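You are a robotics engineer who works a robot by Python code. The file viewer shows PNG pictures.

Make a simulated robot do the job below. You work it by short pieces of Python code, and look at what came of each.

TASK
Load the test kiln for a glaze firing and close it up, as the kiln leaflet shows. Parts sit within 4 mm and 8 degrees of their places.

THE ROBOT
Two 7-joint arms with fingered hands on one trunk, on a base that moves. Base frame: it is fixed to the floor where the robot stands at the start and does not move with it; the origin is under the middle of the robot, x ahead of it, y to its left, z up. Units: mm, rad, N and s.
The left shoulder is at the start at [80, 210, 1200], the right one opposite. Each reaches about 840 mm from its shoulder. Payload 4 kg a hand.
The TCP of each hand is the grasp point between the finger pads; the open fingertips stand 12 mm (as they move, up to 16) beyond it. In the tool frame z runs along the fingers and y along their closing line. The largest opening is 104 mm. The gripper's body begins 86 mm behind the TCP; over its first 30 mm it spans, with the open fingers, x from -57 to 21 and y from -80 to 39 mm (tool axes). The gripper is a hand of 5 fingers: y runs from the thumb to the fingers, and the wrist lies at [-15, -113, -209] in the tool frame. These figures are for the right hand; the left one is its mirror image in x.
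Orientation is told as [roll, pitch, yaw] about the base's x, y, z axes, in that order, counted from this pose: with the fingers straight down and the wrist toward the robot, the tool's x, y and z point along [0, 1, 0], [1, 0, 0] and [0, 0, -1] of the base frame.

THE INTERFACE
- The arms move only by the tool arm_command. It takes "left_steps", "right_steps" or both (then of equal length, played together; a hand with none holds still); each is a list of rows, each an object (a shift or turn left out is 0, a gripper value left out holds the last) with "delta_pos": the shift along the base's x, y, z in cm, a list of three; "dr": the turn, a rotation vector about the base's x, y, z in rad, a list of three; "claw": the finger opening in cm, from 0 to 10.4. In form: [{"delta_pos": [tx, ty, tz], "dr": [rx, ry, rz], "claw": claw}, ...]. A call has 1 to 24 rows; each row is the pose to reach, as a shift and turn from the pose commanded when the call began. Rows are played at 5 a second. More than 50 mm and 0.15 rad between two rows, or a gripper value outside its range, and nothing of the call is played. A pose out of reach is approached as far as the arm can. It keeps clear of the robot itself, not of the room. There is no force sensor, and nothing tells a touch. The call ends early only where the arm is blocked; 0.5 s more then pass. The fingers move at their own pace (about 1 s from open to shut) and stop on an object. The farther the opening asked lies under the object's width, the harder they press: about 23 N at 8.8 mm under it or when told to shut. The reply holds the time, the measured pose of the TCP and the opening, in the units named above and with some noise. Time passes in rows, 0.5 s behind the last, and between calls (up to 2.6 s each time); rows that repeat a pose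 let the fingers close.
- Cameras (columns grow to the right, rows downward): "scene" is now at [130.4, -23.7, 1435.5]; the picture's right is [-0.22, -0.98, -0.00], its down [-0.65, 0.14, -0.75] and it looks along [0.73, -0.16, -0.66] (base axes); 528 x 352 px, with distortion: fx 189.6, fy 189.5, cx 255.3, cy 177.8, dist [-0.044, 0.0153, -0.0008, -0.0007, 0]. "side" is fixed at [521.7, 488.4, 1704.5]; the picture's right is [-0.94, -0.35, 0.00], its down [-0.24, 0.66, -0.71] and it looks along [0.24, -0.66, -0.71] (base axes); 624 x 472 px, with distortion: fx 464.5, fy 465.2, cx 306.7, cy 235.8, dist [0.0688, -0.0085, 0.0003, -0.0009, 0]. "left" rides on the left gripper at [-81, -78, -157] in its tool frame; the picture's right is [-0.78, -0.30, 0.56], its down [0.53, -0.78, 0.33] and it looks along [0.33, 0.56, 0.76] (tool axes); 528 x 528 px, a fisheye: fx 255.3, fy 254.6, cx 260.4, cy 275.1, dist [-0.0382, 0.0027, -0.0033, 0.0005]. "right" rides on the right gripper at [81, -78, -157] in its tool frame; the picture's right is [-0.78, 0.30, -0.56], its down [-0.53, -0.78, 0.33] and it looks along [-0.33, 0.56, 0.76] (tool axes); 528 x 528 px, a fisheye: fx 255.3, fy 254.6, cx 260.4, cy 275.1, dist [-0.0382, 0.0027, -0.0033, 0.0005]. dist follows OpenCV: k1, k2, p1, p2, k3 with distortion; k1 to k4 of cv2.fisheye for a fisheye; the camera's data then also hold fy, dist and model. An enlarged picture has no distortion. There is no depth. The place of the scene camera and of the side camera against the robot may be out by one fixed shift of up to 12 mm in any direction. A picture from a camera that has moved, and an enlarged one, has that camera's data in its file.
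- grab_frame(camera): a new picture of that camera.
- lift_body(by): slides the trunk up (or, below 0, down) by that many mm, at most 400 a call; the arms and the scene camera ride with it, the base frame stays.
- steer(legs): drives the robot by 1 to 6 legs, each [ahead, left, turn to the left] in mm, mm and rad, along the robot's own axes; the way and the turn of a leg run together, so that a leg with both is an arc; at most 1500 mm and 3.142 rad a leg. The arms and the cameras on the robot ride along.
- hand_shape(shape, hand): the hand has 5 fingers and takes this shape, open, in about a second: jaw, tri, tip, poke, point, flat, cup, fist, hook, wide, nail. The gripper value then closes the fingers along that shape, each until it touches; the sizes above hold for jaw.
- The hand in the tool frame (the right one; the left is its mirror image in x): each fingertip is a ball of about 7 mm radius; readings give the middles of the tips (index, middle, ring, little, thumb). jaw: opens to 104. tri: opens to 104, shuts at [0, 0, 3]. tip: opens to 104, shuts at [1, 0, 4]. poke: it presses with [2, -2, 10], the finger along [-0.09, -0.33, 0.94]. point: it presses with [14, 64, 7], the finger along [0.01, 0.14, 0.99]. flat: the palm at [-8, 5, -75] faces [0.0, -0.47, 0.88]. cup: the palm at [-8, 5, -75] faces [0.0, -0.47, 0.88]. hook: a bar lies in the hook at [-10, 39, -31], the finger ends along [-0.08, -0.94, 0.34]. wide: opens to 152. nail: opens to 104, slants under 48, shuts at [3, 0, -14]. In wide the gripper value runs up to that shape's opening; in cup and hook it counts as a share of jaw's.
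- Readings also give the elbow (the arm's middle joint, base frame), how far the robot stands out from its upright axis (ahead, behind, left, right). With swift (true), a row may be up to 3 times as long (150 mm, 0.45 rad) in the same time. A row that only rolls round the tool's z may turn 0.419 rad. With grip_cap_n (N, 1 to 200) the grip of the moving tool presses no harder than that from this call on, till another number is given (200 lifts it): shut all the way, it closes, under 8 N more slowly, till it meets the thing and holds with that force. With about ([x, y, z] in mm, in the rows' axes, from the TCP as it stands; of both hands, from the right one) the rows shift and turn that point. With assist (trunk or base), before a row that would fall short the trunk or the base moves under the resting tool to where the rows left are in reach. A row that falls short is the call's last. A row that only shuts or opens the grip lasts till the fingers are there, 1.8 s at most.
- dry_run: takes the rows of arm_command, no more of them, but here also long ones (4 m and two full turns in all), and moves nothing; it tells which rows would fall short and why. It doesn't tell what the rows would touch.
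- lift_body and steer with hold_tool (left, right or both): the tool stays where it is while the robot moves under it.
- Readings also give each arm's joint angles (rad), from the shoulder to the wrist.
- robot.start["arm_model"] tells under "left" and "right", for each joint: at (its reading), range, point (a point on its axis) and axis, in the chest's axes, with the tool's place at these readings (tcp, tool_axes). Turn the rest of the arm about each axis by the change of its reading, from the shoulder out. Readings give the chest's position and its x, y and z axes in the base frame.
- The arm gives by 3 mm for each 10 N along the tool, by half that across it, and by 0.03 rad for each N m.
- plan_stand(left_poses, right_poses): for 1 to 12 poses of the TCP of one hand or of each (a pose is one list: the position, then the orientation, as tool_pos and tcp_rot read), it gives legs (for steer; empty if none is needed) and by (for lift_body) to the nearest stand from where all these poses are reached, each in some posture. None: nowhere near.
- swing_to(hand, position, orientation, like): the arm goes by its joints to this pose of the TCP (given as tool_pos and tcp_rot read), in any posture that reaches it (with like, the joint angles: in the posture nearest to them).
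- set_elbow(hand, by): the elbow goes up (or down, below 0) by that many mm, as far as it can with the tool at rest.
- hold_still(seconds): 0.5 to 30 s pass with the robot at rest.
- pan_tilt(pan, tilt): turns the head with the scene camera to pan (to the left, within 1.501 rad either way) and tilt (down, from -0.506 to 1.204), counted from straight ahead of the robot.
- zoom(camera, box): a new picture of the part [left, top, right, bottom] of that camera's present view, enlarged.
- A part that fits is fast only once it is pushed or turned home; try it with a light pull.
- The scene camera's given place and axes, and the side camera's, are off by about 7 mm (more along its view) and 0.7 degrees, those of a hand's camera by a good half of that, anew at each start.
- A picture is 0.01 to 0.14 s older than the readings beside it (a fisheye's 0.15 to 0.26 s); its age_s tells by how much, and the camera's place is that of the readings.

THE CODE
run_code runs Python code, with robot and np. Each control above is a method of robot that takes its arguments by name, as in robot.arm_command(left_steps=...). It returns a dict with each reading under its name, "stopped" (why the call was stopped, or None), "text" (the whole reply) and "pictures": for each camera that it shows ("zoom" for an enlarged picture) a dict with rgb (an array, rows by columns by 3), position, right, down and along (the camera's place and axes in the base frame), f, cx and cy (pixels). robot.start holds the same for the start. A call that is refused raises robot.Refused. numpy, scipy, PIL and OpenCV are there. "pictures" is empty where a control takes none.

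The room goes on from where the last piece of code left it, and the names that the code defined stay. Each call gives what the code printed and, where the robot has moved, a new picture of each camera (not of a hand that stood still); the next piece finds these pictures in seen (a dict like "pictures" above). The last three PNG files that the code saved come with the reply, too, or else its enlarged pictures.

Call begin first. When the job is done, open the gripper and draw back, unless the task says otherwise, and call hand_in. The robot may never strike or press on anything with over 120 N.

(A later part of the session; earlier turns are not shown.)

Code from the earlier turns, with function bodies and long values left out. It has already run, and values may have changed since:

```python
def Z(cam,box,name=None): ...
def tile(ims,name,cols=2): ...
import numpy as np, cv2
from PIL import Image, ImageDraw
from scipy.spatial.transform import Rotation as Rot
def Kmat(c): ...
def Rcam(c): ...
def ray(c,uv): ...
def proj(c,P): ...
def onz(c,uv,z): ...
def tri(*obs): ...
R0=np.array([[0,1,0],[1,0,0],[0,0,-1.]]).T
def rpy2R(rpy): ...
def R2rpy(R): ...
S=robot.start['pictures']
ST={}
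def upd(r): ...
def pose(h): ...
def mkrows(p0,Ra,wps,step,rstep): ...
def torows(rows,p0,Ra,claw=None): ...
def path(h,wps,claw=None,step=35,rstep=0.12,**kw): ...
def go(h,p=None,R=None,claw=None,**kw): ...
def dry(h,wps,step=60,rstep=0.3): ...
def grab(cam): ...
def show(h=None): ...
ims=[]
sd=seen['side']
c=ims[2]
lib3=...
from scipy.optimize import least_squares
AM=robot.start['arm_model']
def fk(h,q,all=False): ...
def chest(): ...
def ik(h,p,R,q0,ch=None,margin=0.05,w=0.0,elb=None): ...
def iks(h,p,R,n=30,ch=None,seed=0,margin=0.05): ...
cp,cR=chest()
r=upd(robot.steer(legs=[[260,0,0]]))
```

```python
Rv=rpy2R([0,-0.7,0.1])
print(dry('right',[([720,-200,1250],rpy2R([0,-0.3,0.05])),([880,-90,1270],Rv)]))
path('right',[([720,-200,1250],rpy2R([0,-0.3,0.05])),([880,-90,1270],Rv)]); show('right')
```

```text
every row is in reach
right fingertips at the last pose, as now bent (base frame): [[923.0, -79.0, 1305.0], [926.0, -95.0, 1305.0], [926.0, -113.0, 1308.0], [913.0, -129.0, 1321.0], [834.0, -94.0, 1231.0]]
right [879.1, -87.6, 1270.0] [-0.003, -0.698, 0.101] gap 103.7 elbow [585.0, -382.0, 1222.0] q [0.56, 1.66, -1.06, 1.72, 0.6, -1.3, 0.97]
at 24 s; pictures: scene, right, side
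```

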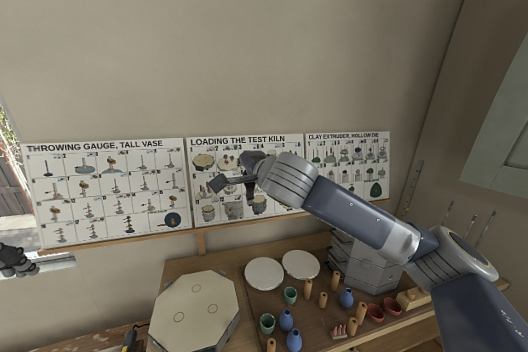

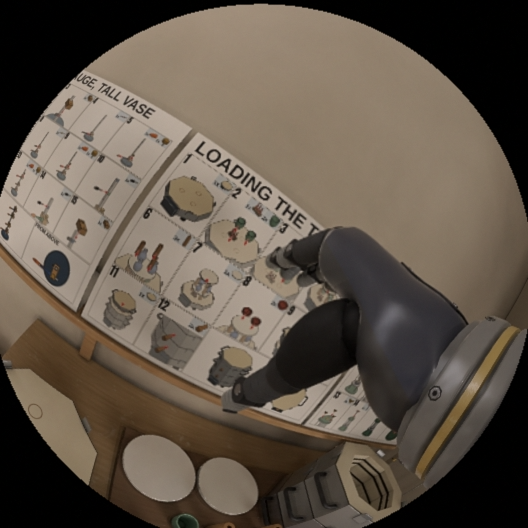

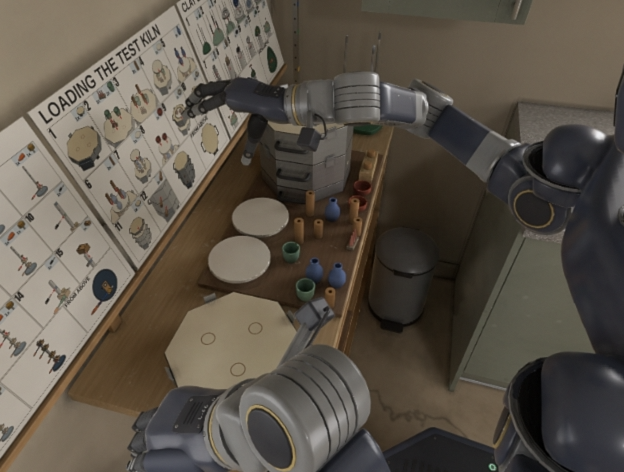

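```python
LF=[]
fa=grab('right')
for cx_,cy_ in [(190,195),(238,235),(148,255),(200,285),(122,305),(172,335),(245,320),(232,362)]:
    LF.append(Z('right',[cx_-44,cy_-44,cx_+44,cy_+44]))
tile(LF[:4],'a.png'); tile(LF[4:],'b.png')
print({a:b for a,b in LF[0].items() if a!='rgb'})
print({a:b for a,b in fa.items() if a!='rgb'})
go('right',[880,-290,1290]); show('right')
```

```text
{'position': array([ 711.3,  -23.1, 1339.7]), 'right': array([-0.1, -0.8,  0.6]), 'down': array([-0.3, -0.6, -0.8]), 'along': array([ 0.9, -0.2, -0.2]), 'f': 1188.4, 'cx': 647.1, 'cy': 698.1, 'age_s': 0.217}
{'position': array([ 711.3,  -23.1, 1339.7]), 'right': array([-0.1, -0.8,  0.6]), 'down': array([-0.3, -0.6, -0.8]), 'along': array([ 0.9, -0.2, -0.2]), 'f': 255.3, 'cx': 260.4, 'cy': 275.1, 'fy': 254.6, 'dist': array([-0.,  0., -0.,  0.]), 'model': 'fisheye', 'age_s': 0.217}
right [880.0, -292.1, 1290.4] [-0.004, -0.701, 0.103] gap 103.7 elbow [482.0, -474.0, 1179.0] q [1.03, 1.55, -0.85, 1.63, 1.02, -1.05, 0.43]
at 26 s; pictures: scene, right, side, a.png, b.png
```

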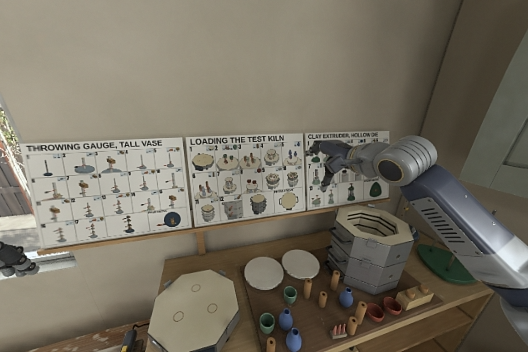

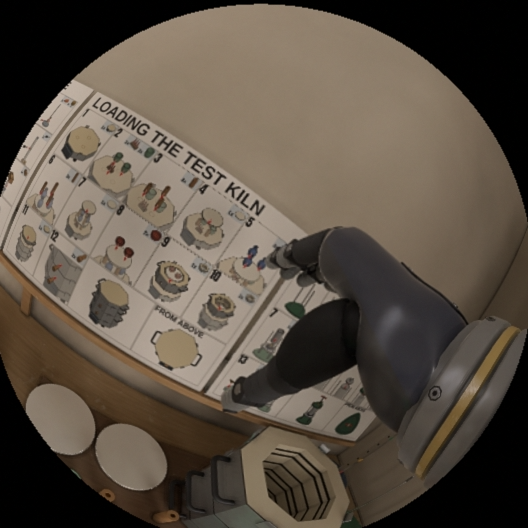

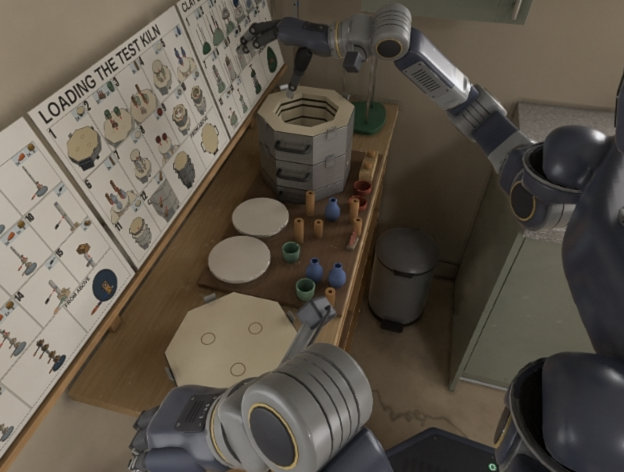

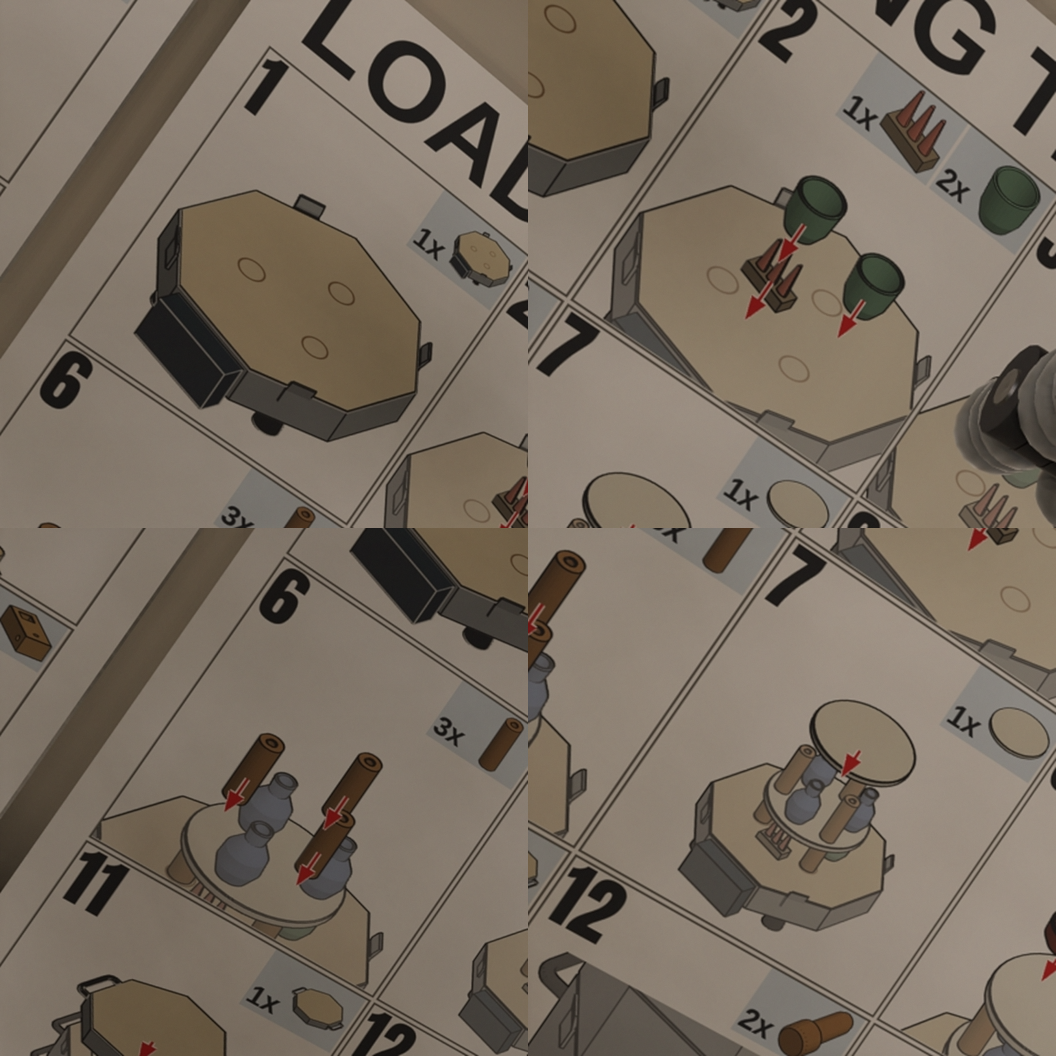

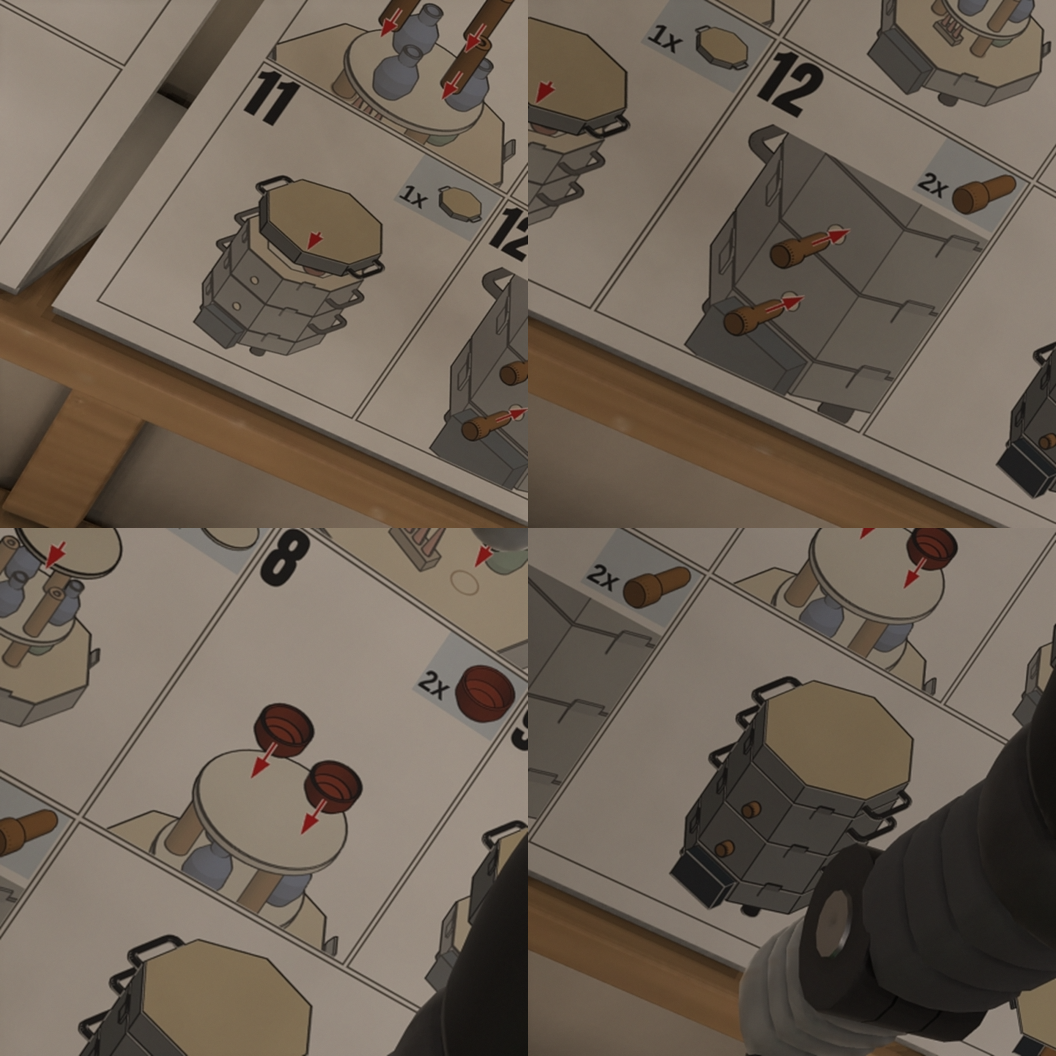

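```python
fb=grab('right')
LG=[]
for cx_,cy_ in [(115,170),(155,200),(205,225),(250,265),(120,255),(172,278),(217,307),(178,345),(110,300),(82,140),(30,240)]:
    LG.append(Z('right',[max(0,cx_-44),cy_-44,max(0,cx_-44)+88,cy_+44]))
sift=cv2.SIFT_create()
def match(a,b):
    ka,da=sift.detectAndCompute(cv2.cvtColor(a['rgb'],cv2.COLOR_RGB2GRAY),None); kb,db=sift.detectAndCompute(cv2.cvtColor(b['rgb'],cv2.COLOR_RGB2GRAY),None)
    m=cv2.BFMatcher().knnMatch(da,db,k=2); g=[x for x,y in m if x.distance<0.7*y.distance]
    if len(g)<10: return None
    A=np.array([ka[x.queryIdx].pt for x in g]); B=np.array([kb[x.trainIdx].pt for x in g])
    H,ok=cv2.findHomography(A,B,cv2.RANSAC,2.0)
    if H is None or ok.sum()<10: return None
    ok=ok.ravel()>0; return A[ok],B[ok]
PP=[];RR=[]
for a in LF:
    for b in LG:
        m=match(a,b)
        if m is None: continue
        for u,v in zip(*m):
            X,e=tri((a,u),(b,v))
            if e[0]<4: PP.append(X); RR.append(e[0])
PP=np.array(PP); print(len(PP),np.median(RR))
ok=np.ones(len(PP),bool)
for it in range(5):
    A=np.c_[np.ones(len(PP)),PP[:,1],PP[:,2]-1250]; co=np.linalg.lstsq(A[ok],PP[ok,0],rcond=None)[0]; e=A@co-PP[:,0]; ok=abs(e)<3*np.median(abs(e))+0.3
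print(co.tolist(),np.std(e[ok]))
n=np.array([1,-co[1],-co[2]]); n/=np.linalg.norm(n)
eu=np.cross(n,[0,0,1.]); eu/=np.linalg.norm(eu); ev=np.cross(n,eu); O=np.array([co[0],0,1250.])
print(eu,ev)
def rect(c,u0,v0,w,h,s):
    U,V=np.meshgrid(u0+np.arange(int(w*s))/s,v0+np.arange(int(h*s))/s)
    P=O+U[...,None]*eu+V[...,None]*ev
    uv=proj(c,P.reshape(-1,3)).reshape(U.shape+(2,)).astype(np.float32)
    return cv2.remap(c['rgb'],uv[...,0],uv[...,1],cv2.INTER_CUBIC)
Image.fromarray(rect(fb,-120,-160,520,360,2)).save('a.png')
```

```text
1553 1.9
[1027.274838738242, -0.08363515339693209, 0.26348870021098825] 0.1936451468884609
[ 0.1 -1.   0. ] [-0.3 -0.  -1. ]
at 26 s; pictures: a.png
```

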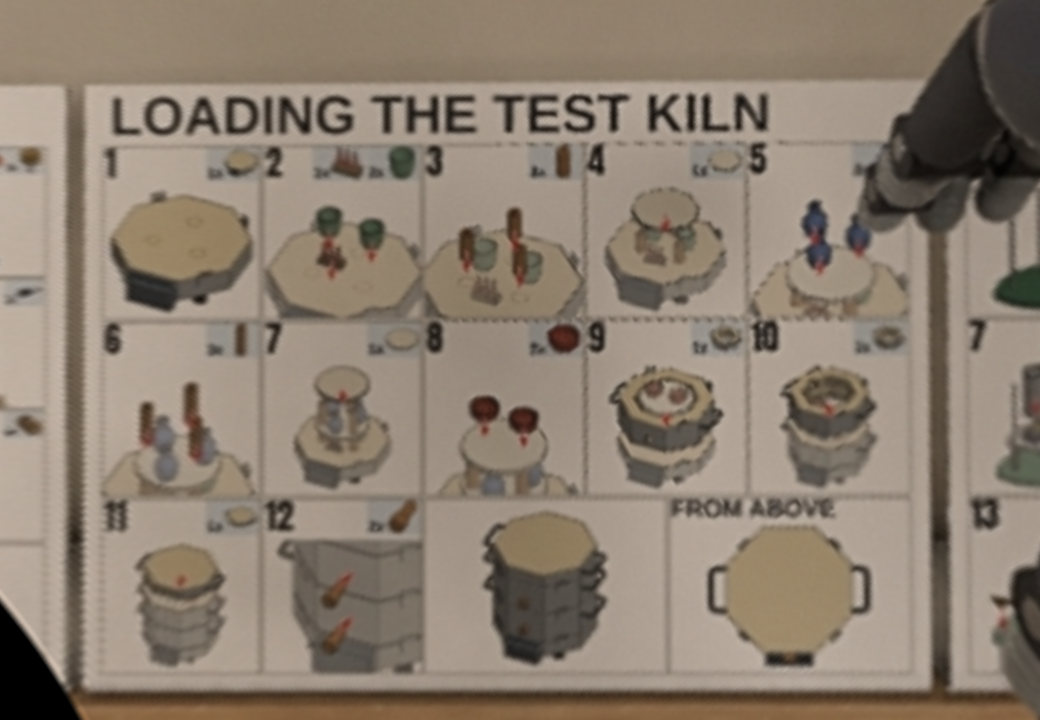

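```python
def panel(c,k,s=9):
    i=(k-1)%5; j=(k-1)//5
    im=rect(c,-70+80.7*i-2,-88+87.5*j-2,86,92,s).astype(float)
    return np.clip(im*1.45,0,255).astype(np.uint8)
PN={1:panel(LF[0],1),2:panel(LF[1],2),3:panel(LG[1],3),4:panel(LG[2],4),5:panel(LG[3],5),6:panel(LF[2],6),7:panel(LF[3],7),8:panel(LF[6],8),9:panel(LG[5],9),10:panel(LG[6],10),12:panel(LF[5],12),11:panel(LF[4],11)}
for k,v in PN.items(): Image.fromarray(v).save(f'p{k}.png')
tile([PN[2],PN[3]],'a.png'); tile([PN[5],PN[6]],'b.png'); tile([PN[8],PN[9]],'c.png')
```

```text
at 26 s; pictures: a.png, b.png, c.png
```

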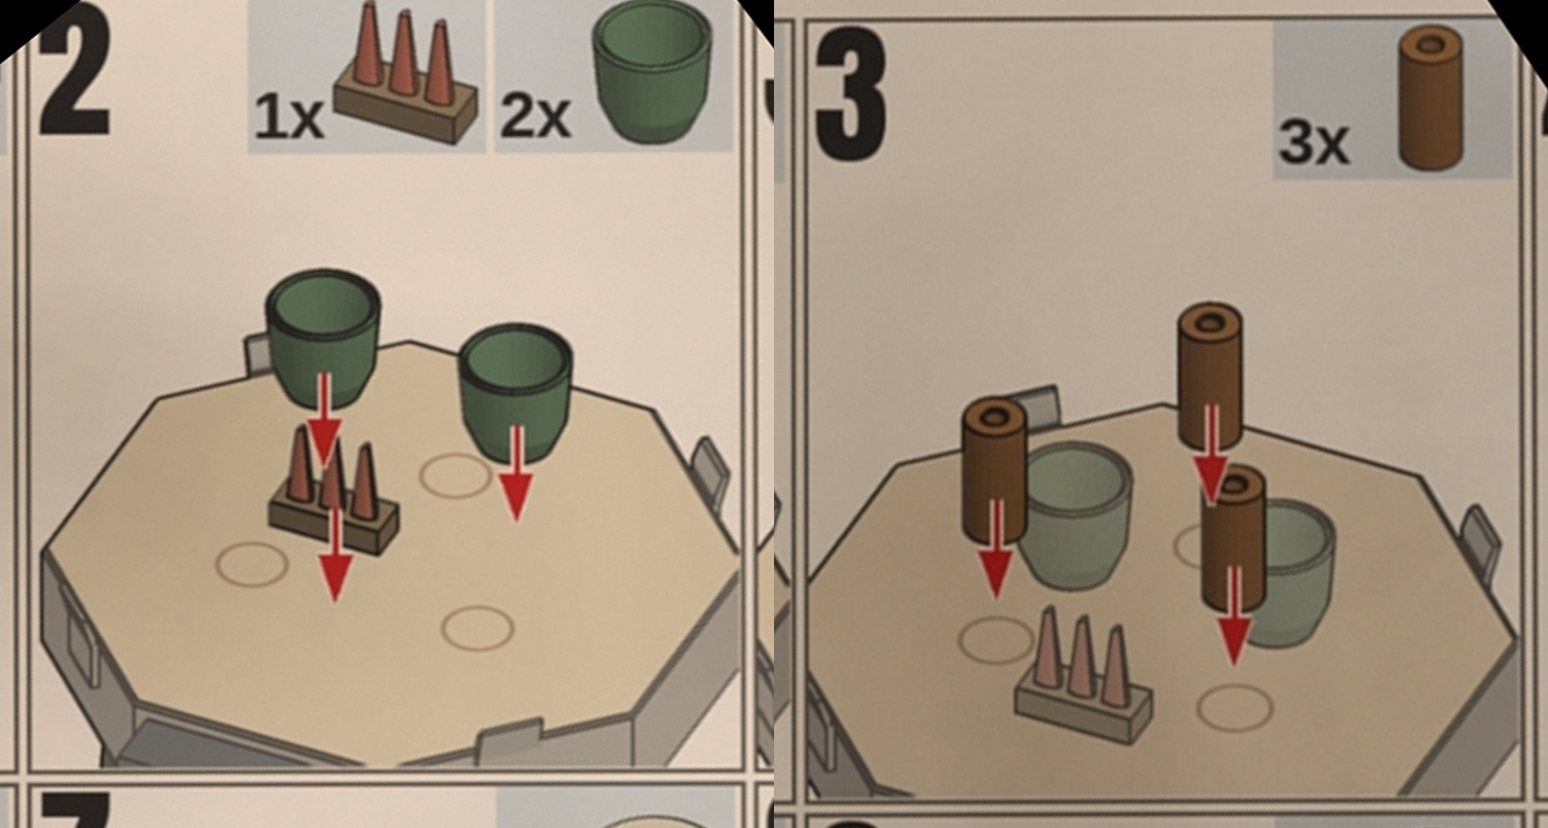

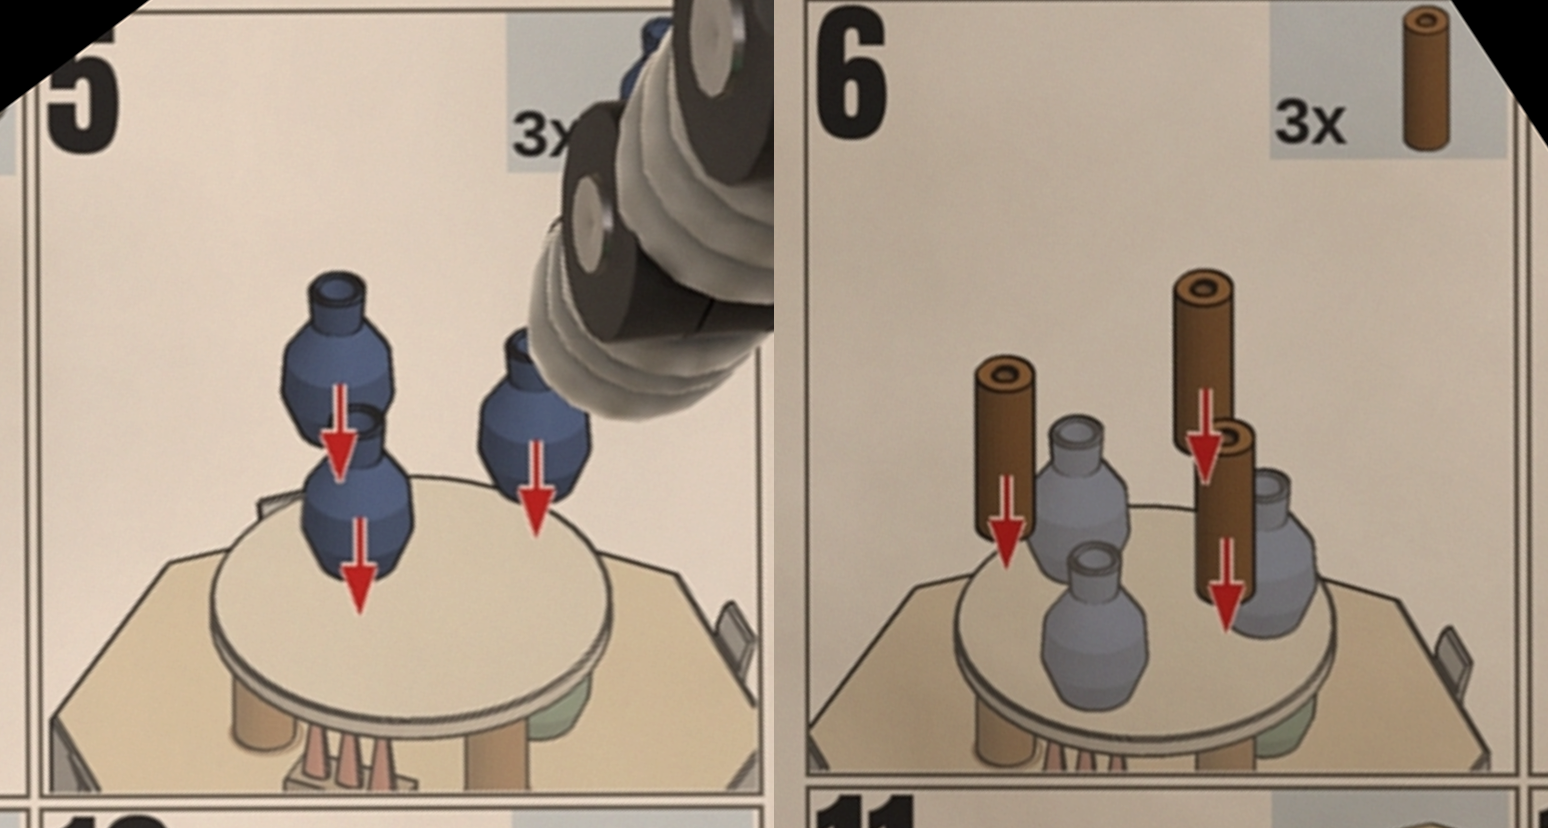

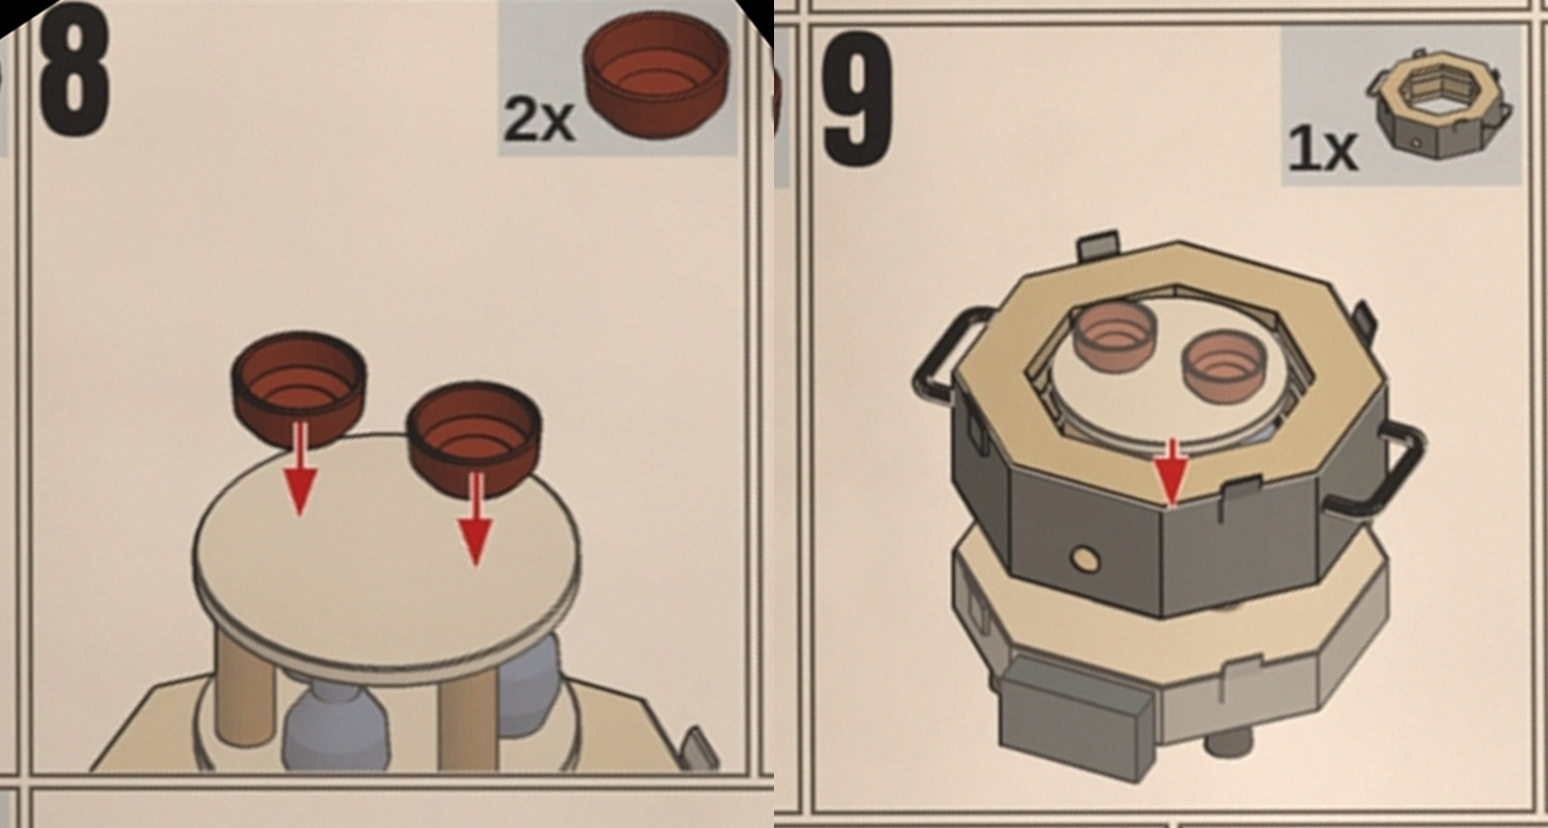

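```python
tile([PN[4],PN[7]],'a.png'); tile([PN[10],PN[12]],'b.png')
fa_=np.clip(rect(LG[7],210,85,130,92,7)*1.45,0,255).astype(np.uint8); fb_=np.clip(rect(LG[8],100,85,110,92,7)*1.45,0,255).astype(np.uint8)
tile([fa_,fb_],'c.png')
```

```text
at 26 s; pictures: a.png, b.png, c.png
```

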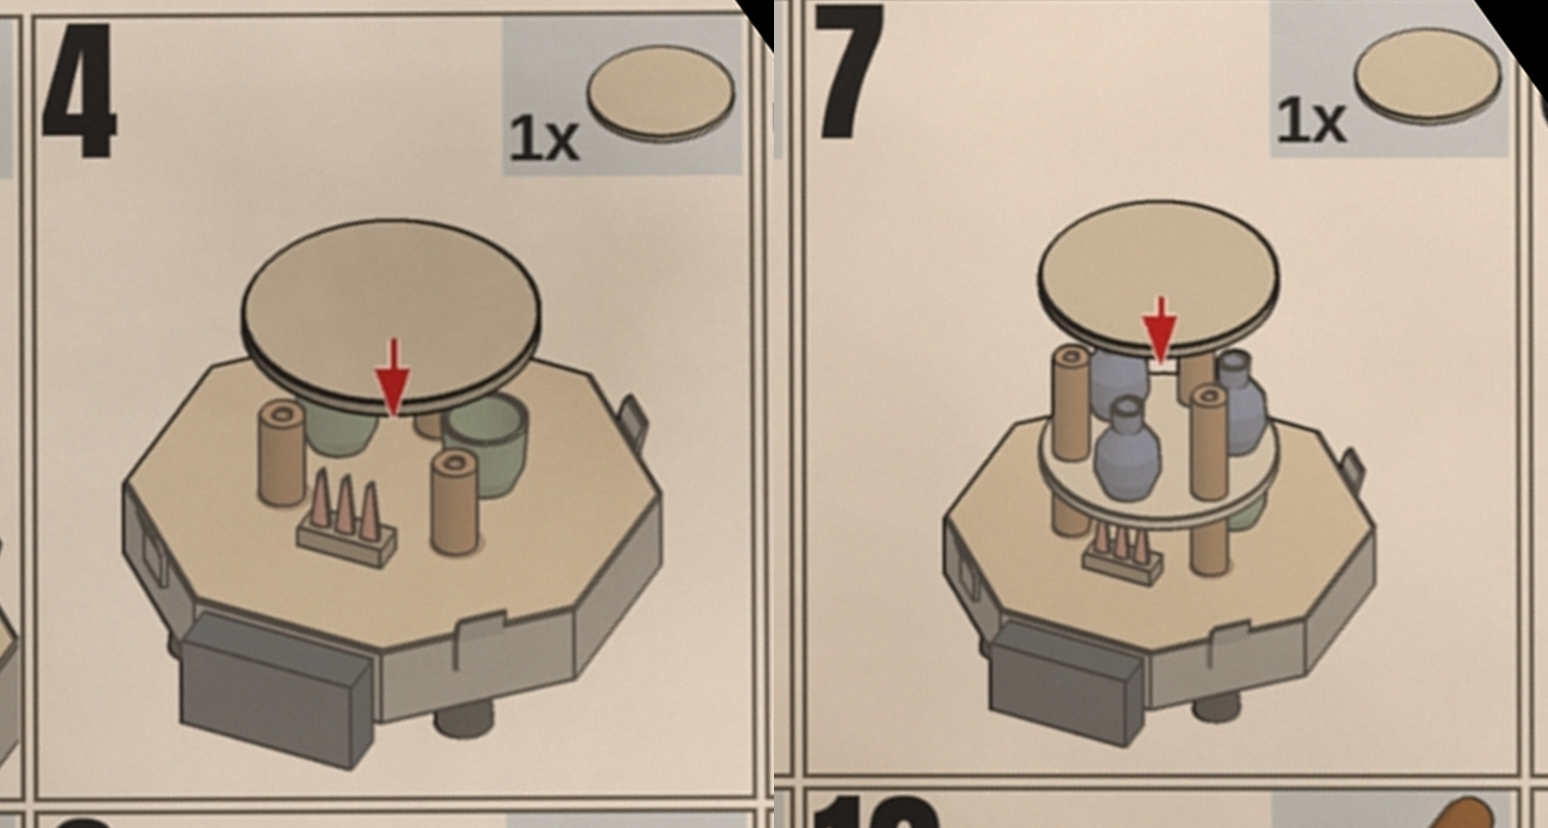

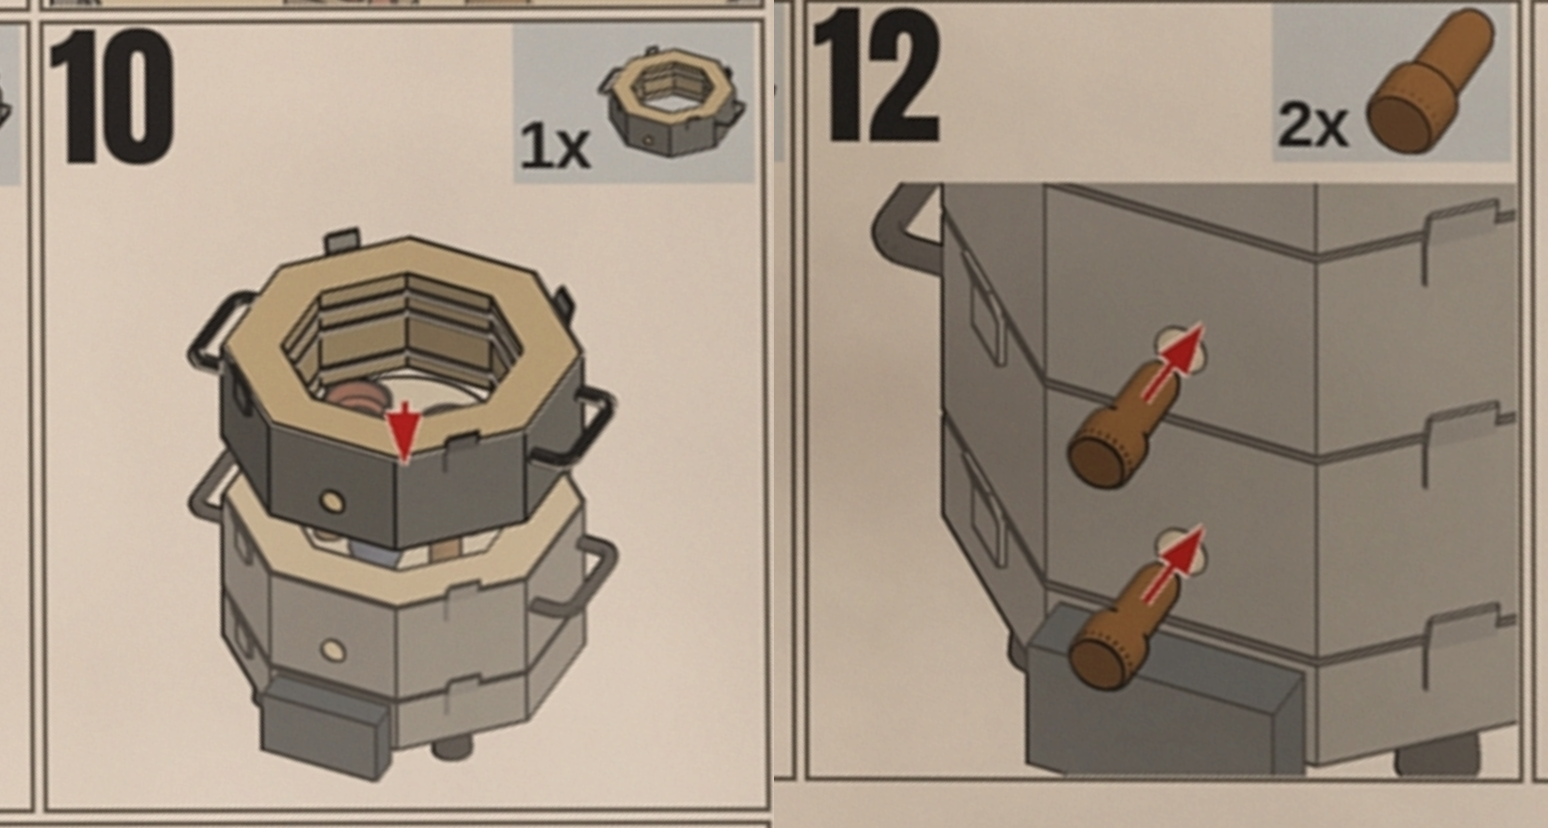

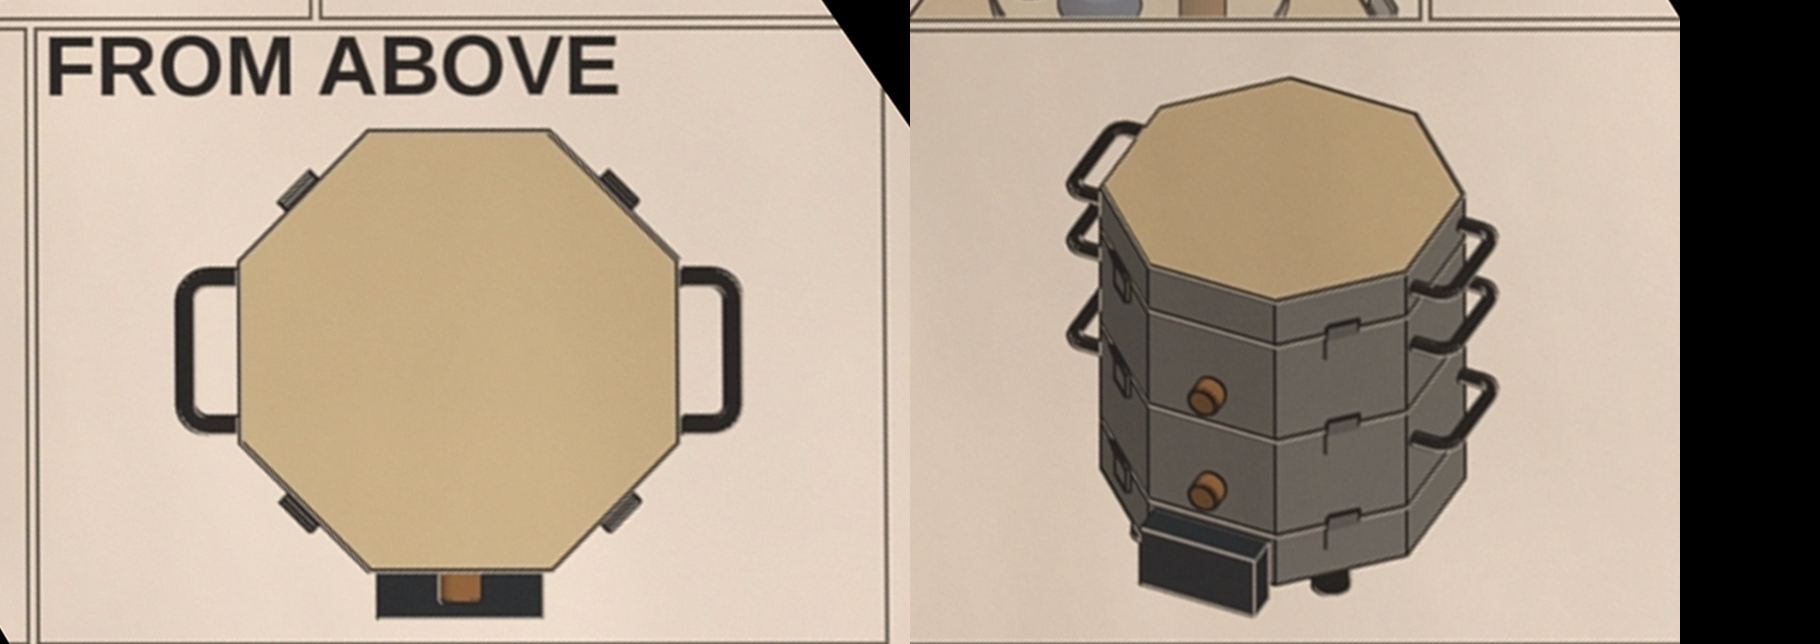

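```python
import time
lib4=r'''
LAST={}
def look(cam,P,half=44,base=None):
    c=base if base is not None else LAST[cam]
    uv=proj(c,P); H,W=c['rgb'].shape[:2]; hx=half; hy=half*H/W
    x=float(np.clip(uv[0],hx,W-hx)); y=float(np.clip(uv[1],hy,H-hy))
    z=robot.zoom(camera=cam,box=[x-hx,y-hy,x+hx,y+hy])['pictures']['zoom']; z['cam']=cam; z['st']=dict(ST)
    return z
def snap(cam):
    c=grab(cam); c['cam']=cam; c['st']=dict(ST); LAST[cam]=c; return c
'''
open('lib4.py','w').write(lib4); exec(lib4)
t0=time.time()
snap('scene')
SS=2.5; U0,V0,WW,HH=-520,-130,900,330
ref=np.zeros((int(HH*SS),int(WW*SS)),np.float32); best=np.full(ref.shape,1e9)
Ug,Vg=np.meshgrid(U0+np.arange(ref.shape[1])/SS,V0+np.arange(ref.shape[0])/SS)
Pg=(O+Ug[...,None]*eu+Vg[...,None]*ev).reshape(-1,3)
def warp(z):
    uv=proj(z,Pg).reshape(ref.shape+(2,)).astype(np.float32)
    g=cv2.cvtColor(z['rgb'],cv2.COLOR_RGB2GRAY).astype(np.float32); H,W=g.shape
    m=(uv[...,0]>1)&(uv[...,0]<W-2)&(uv[...,1]>1)&(uv[...,1]<H-2)
    return cv2.remap(g,uv[...,0],uv[...,1],cv2.INTER_LINEAR),m,np.hypot(uv[...,0]-W/2,uv[...,1]-H/2)
for u in [-420,-240,-60,120,280]:
    for v in [-40,120]:
        z=look('scene',O+u*eu+v*ev); g,m,d=warp(z); s=m&(d<best); ref[s]=g[s]; best[s]=d[s]
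print(time.time()-t0)
pts=cv2.goodFeaturesToTrack(ref,220,0.03,38,blockSize=15,mask=(best<1e8).astype(np.uint8)).reshape(-1,2).astype(int)
pts=np.array([p for p in pts if 40<p[0]<ref.shape[1]-40 and 40<p[1]<ref.shape[0]-60])
im=cv2.cvtColor(np.clip(ref*1.3,0,255).astype(np.uint8),cv2.COLOR_GRAY2RGB)
for p in pts: cv2.circle(im,tuple(int(x) for x in p),5,(255,0,0),1)
Image.fromarray(im).save('a.png'); print(len(pts))
```

```text
12.025646448135376
188
at 26 s; pictures: none, as the robot has not moved
```

View /workdir/runs/start0/a.png

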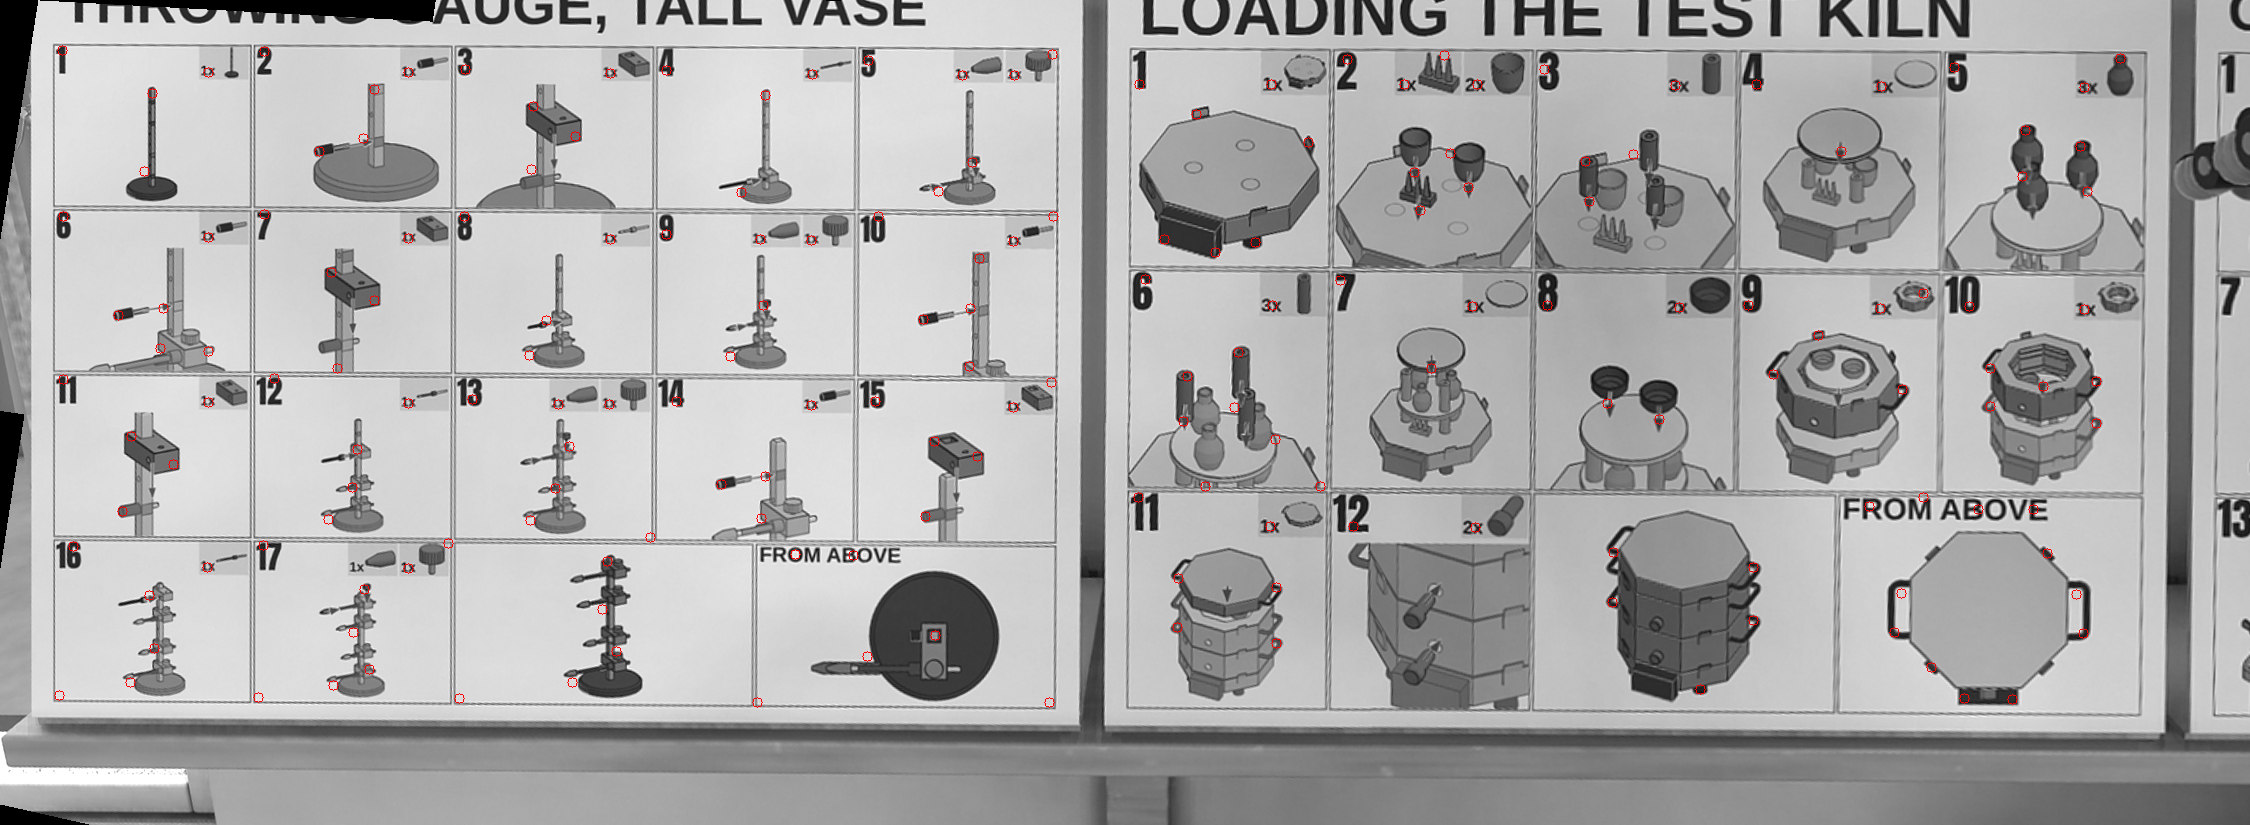

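```python
Pref=O+(U0+pts[:,0:1]/SS)*eu+(V0+pts[:,1:2]/SS)*ev
def feats(z):
    g,m,d=warp(z); out={}
    for k,(x,y) in enumerate(pts):
        if not m[y,x]: continue
        h=28; s=60
        T=ref[y-h:y+h+1,x-h:x+h+1]
        if (best[y-h:y+h+1,x-h:x+h+1]>1e8).any(): continue
        y0,x0=max(0,y-h-s),max(0,x-h-s)
        I=g[y0:y+h+s+1,x0:x+h+s+1]
        C=cv2.matchTemplate(I,T,cv2.TM_CCOEFF_NORMED); _,mx,_,(a,b)=cv2.minMaxLoc(C)
        if mx<0.85 or a in(0,C.shape[1]-1) or b in (0,C.shape[0]-1): continue
        if not m[y0+b:y0+b+2*h+1,x0+a:x0+a+2*h+1].all(): continue
        da=0.5*(C[b,a-1]-C[b,a+1])/(C[b,a-1]-2*mx+C[b,a+1]); db=0.5*(C[b-1,a]-C[b+1,a])/(C[b-1,a]-2*mx+C[b+1,a])
        X=O+(U0+(x0+a+da+h)/SS)*eu+(V0+(y0+b+db+h)/SS)*ev
        out[k]=proj(z,X)
    return out
VIEWS=[]
def visible(c,P,maxang=62):
    d=np.array(P)-c['position']; ang=np.degrees(np.arccos(d@c['along']/np.linalg.norm(d))); uv=proj(c,P); H,W=c['rgb'].shape[:2]
    return ang<maxang and 15<uv[0]<W-15 and 15<uv[1]<H-15
def calview(cam,table=True):
    c=snap(cam); V={'cam':cam,'full':c,'obs':[],'zooms':[],'tz':[]}
    for u in [-400,-200,30,250]:
        for v in [-30,110]:
            P=O+u*eu+v*ev
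            if not visible(c,P): continue
            half=float(np.clip(c['f']*120/np.linalg.norm(P-c['position']),44,70))
            z=look(cam,P,half); f=feats(z)
            V['obs'].append((z,f))
    if table:
        for P in [(825,85,935),(740,-170,910),(770,-350,910),(940,-230,900),(700,-520,900),(880,-540,1080)]:
            if not visible(c,P): continue
            half=float(np.clip(c['f']*125/np.linalg.norm(np.array(P)-c['position']),44,100))
            z=look(cam,P,half); z['P']=P; V['tz'].append(z)
    VIEWS.append(V); print(len(VIEWS)-1,cam,[len(f) for z,f in V['obs']],len(V['tz']))
    return V
calview('right'); calview('scene'); calview('side')
for p,o in [([800,-150,1250],[0,-0.7,0.7]),([800,-150,1250],[0.6,-0.6,0.3]),([800,-150,1220],[-0.6,-0.6,0.2])]:
    R=rpy2R(o); t=dry('right',[(p,R)])
    if 'every row' not in t: print(t); continue
    go('right',p,R); robot.hold_still(seconds=0.5); show('right'); calview('right')
tile([V['full'] for V in VIEWS if V['cam']=='right'],'a.png')
```

```text
0 right [45, 76, 18, 25] 2
1 scene [27, 24, 35, 25, 36, 21, 33, 26] 6
2 side [25, 13, 28, 19, 8, 15] 6
right [799.8, -150.5, 1249.1] [0.002, -0.696, 0.696] gap 103.7 elbow [491.0, -458.0, 1128.0] q [0.99, 1.37, -0.81, 1.81, 1.49, -1.0, 0.02]
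3 right [1, 4, 21, 23, 27, 22, 5, 12] 3
right [799.8, -149.8, 1250.2] [0.604, -0.603, 0.3] gap 103.7 elbow [486.0, -452.0, 1106.0] q [0.98, 1.29, -0.79, 1.73, 1.62, -1.02, 0.29]
4 right [0, 0, 18, 22, 32, 20, 9, 1] 3
right [799.4, -149.9, 1221.2] [-0.604, -0.6, 0.205] gap 103.7 elbow [574.0, -383.0, 1279.0] q [0.58, 1.85, -1.3, 2.0, 0.55, -1.77, 0.99]
5 right [33, 23, 19, 28] 4
at 34 s; pictures: scene, right, side, a.png
```

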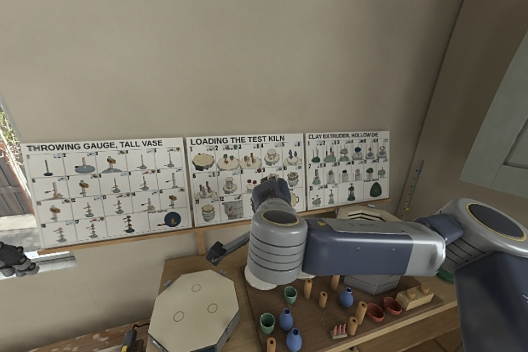

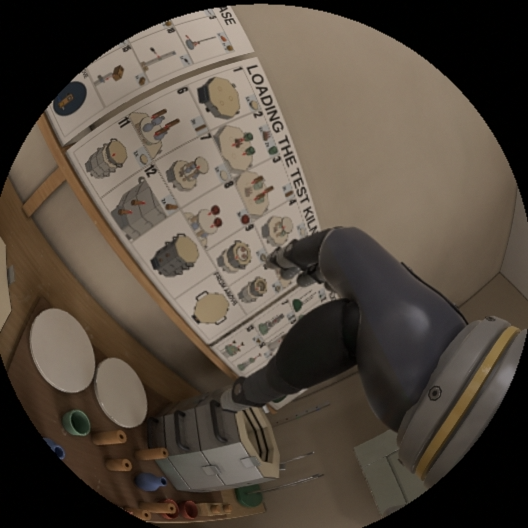

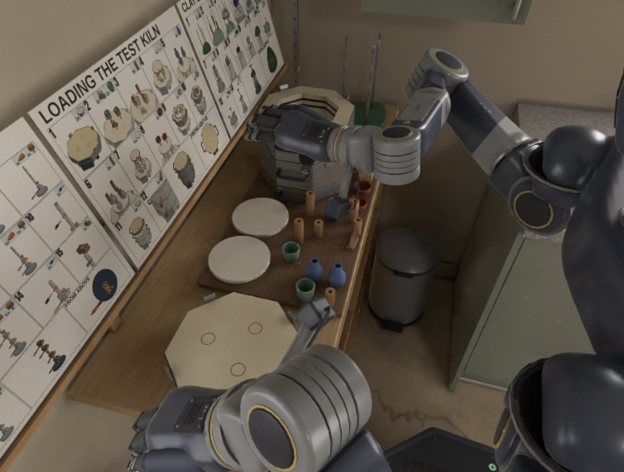

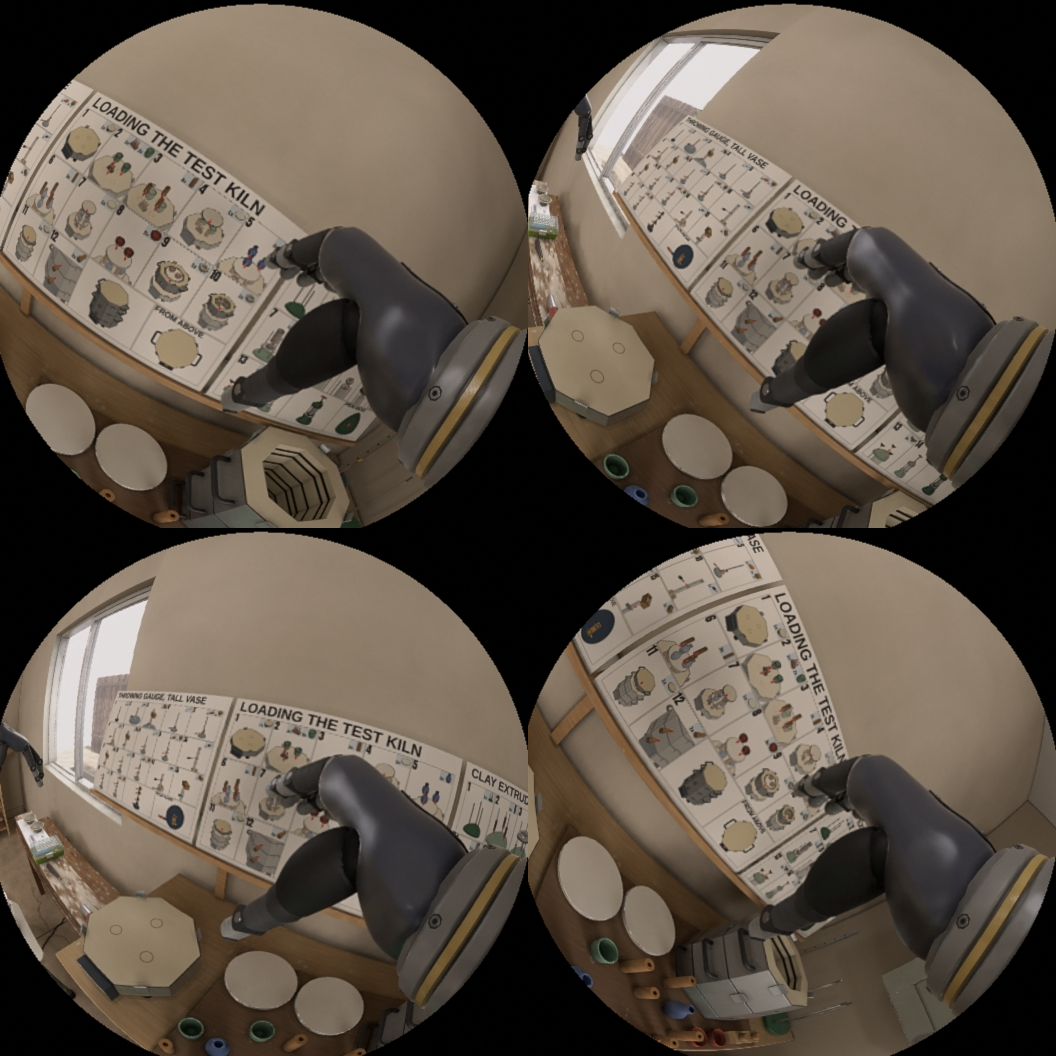

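```python
n0=len(VIEWS)
for p,o in [([780,-150,1130],[0,0,0]),([800,-20,1100],[0,-0.2,0.7]),([780,-230,1120],[0,-0.2,-0.5]),([760,-200,1080],[0.3,-0.3,0.5]),([850,0,1080],[-0.3,-0.3,0]),([650,-380,1150],[0,0,0.2])]:
    R=rpy2R(o); t=dry('right',[(p,R)])
    if 'every row' not in t: print(t); continue
    go('right',p,R); robot.hold_still(seconds=0.5); show('right'); calview('right')
tile([V['full'] for V in VIEWS[n0:]],'a.png',3)
```

```text
right [778.6, -151.0, 1129.1] [-0.001, 0.006, 0.0] gap 103.7 elbow [570.0, -405.0, 1187.0] q [0.66, 1.55, -1.02, 1.75, 1.08, -1.76, 0.9]
6 right [64, 19, 43, 25] 6
right [799.8, -17.4, 1099.8] [0.005, -0.207, 0.695] gap 103.7 elbow [586.0, -371.0, 1132.0] q [0.52, 1.37, -1.07, 1.69, 1.11, -1.28, 0.35]
7 right [72, 62, 74, 52, 93, 12, 3, 1] 3
right [781.6, -232.1, 1120.1] [-0.001, -0.193, -0.5] gap 103.7 elbow [539.0, -435.0, 1203.0] q [0.8, 1.6, -1.18, 1.9, 0.84, -1.86, 1.34]
8 right [7, 36, 24] 5
right [759.2, -199.2, 1081.5] [0.3, -0.311, 0.499] gap 103.7 elbow [428.0, -462.0, 1062.0] q [1.18, 1.13, -1.04, 1.82, 1.54, -1.2, 0.01]
9 right [32, 37, 58, 64, 71, 39, 54, 27] 4
right [850.2, -0.0, 1079.1] [-0.301, -0.295, -0.004] gap 103.7 elbow [639.0, -247.0, 1199.0] q [0.06, 1.58, -1.43, 1.42, 0.57, -1.72, 1.16]
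10 right [54, 44, 11, 27, 7] 6
right [652.0, -381.5, 1148.8] [0.003, 0.001, 0.199] gap 103.7 elbow [359.0, -498.0, 1134.0] q [1.47, 1.39, -0.74, 1.85, 1.54, -1.77, 0.09]
11 right [48, 34, 35] 6
at 51 s; pictures: scene, right, side, a.png
```

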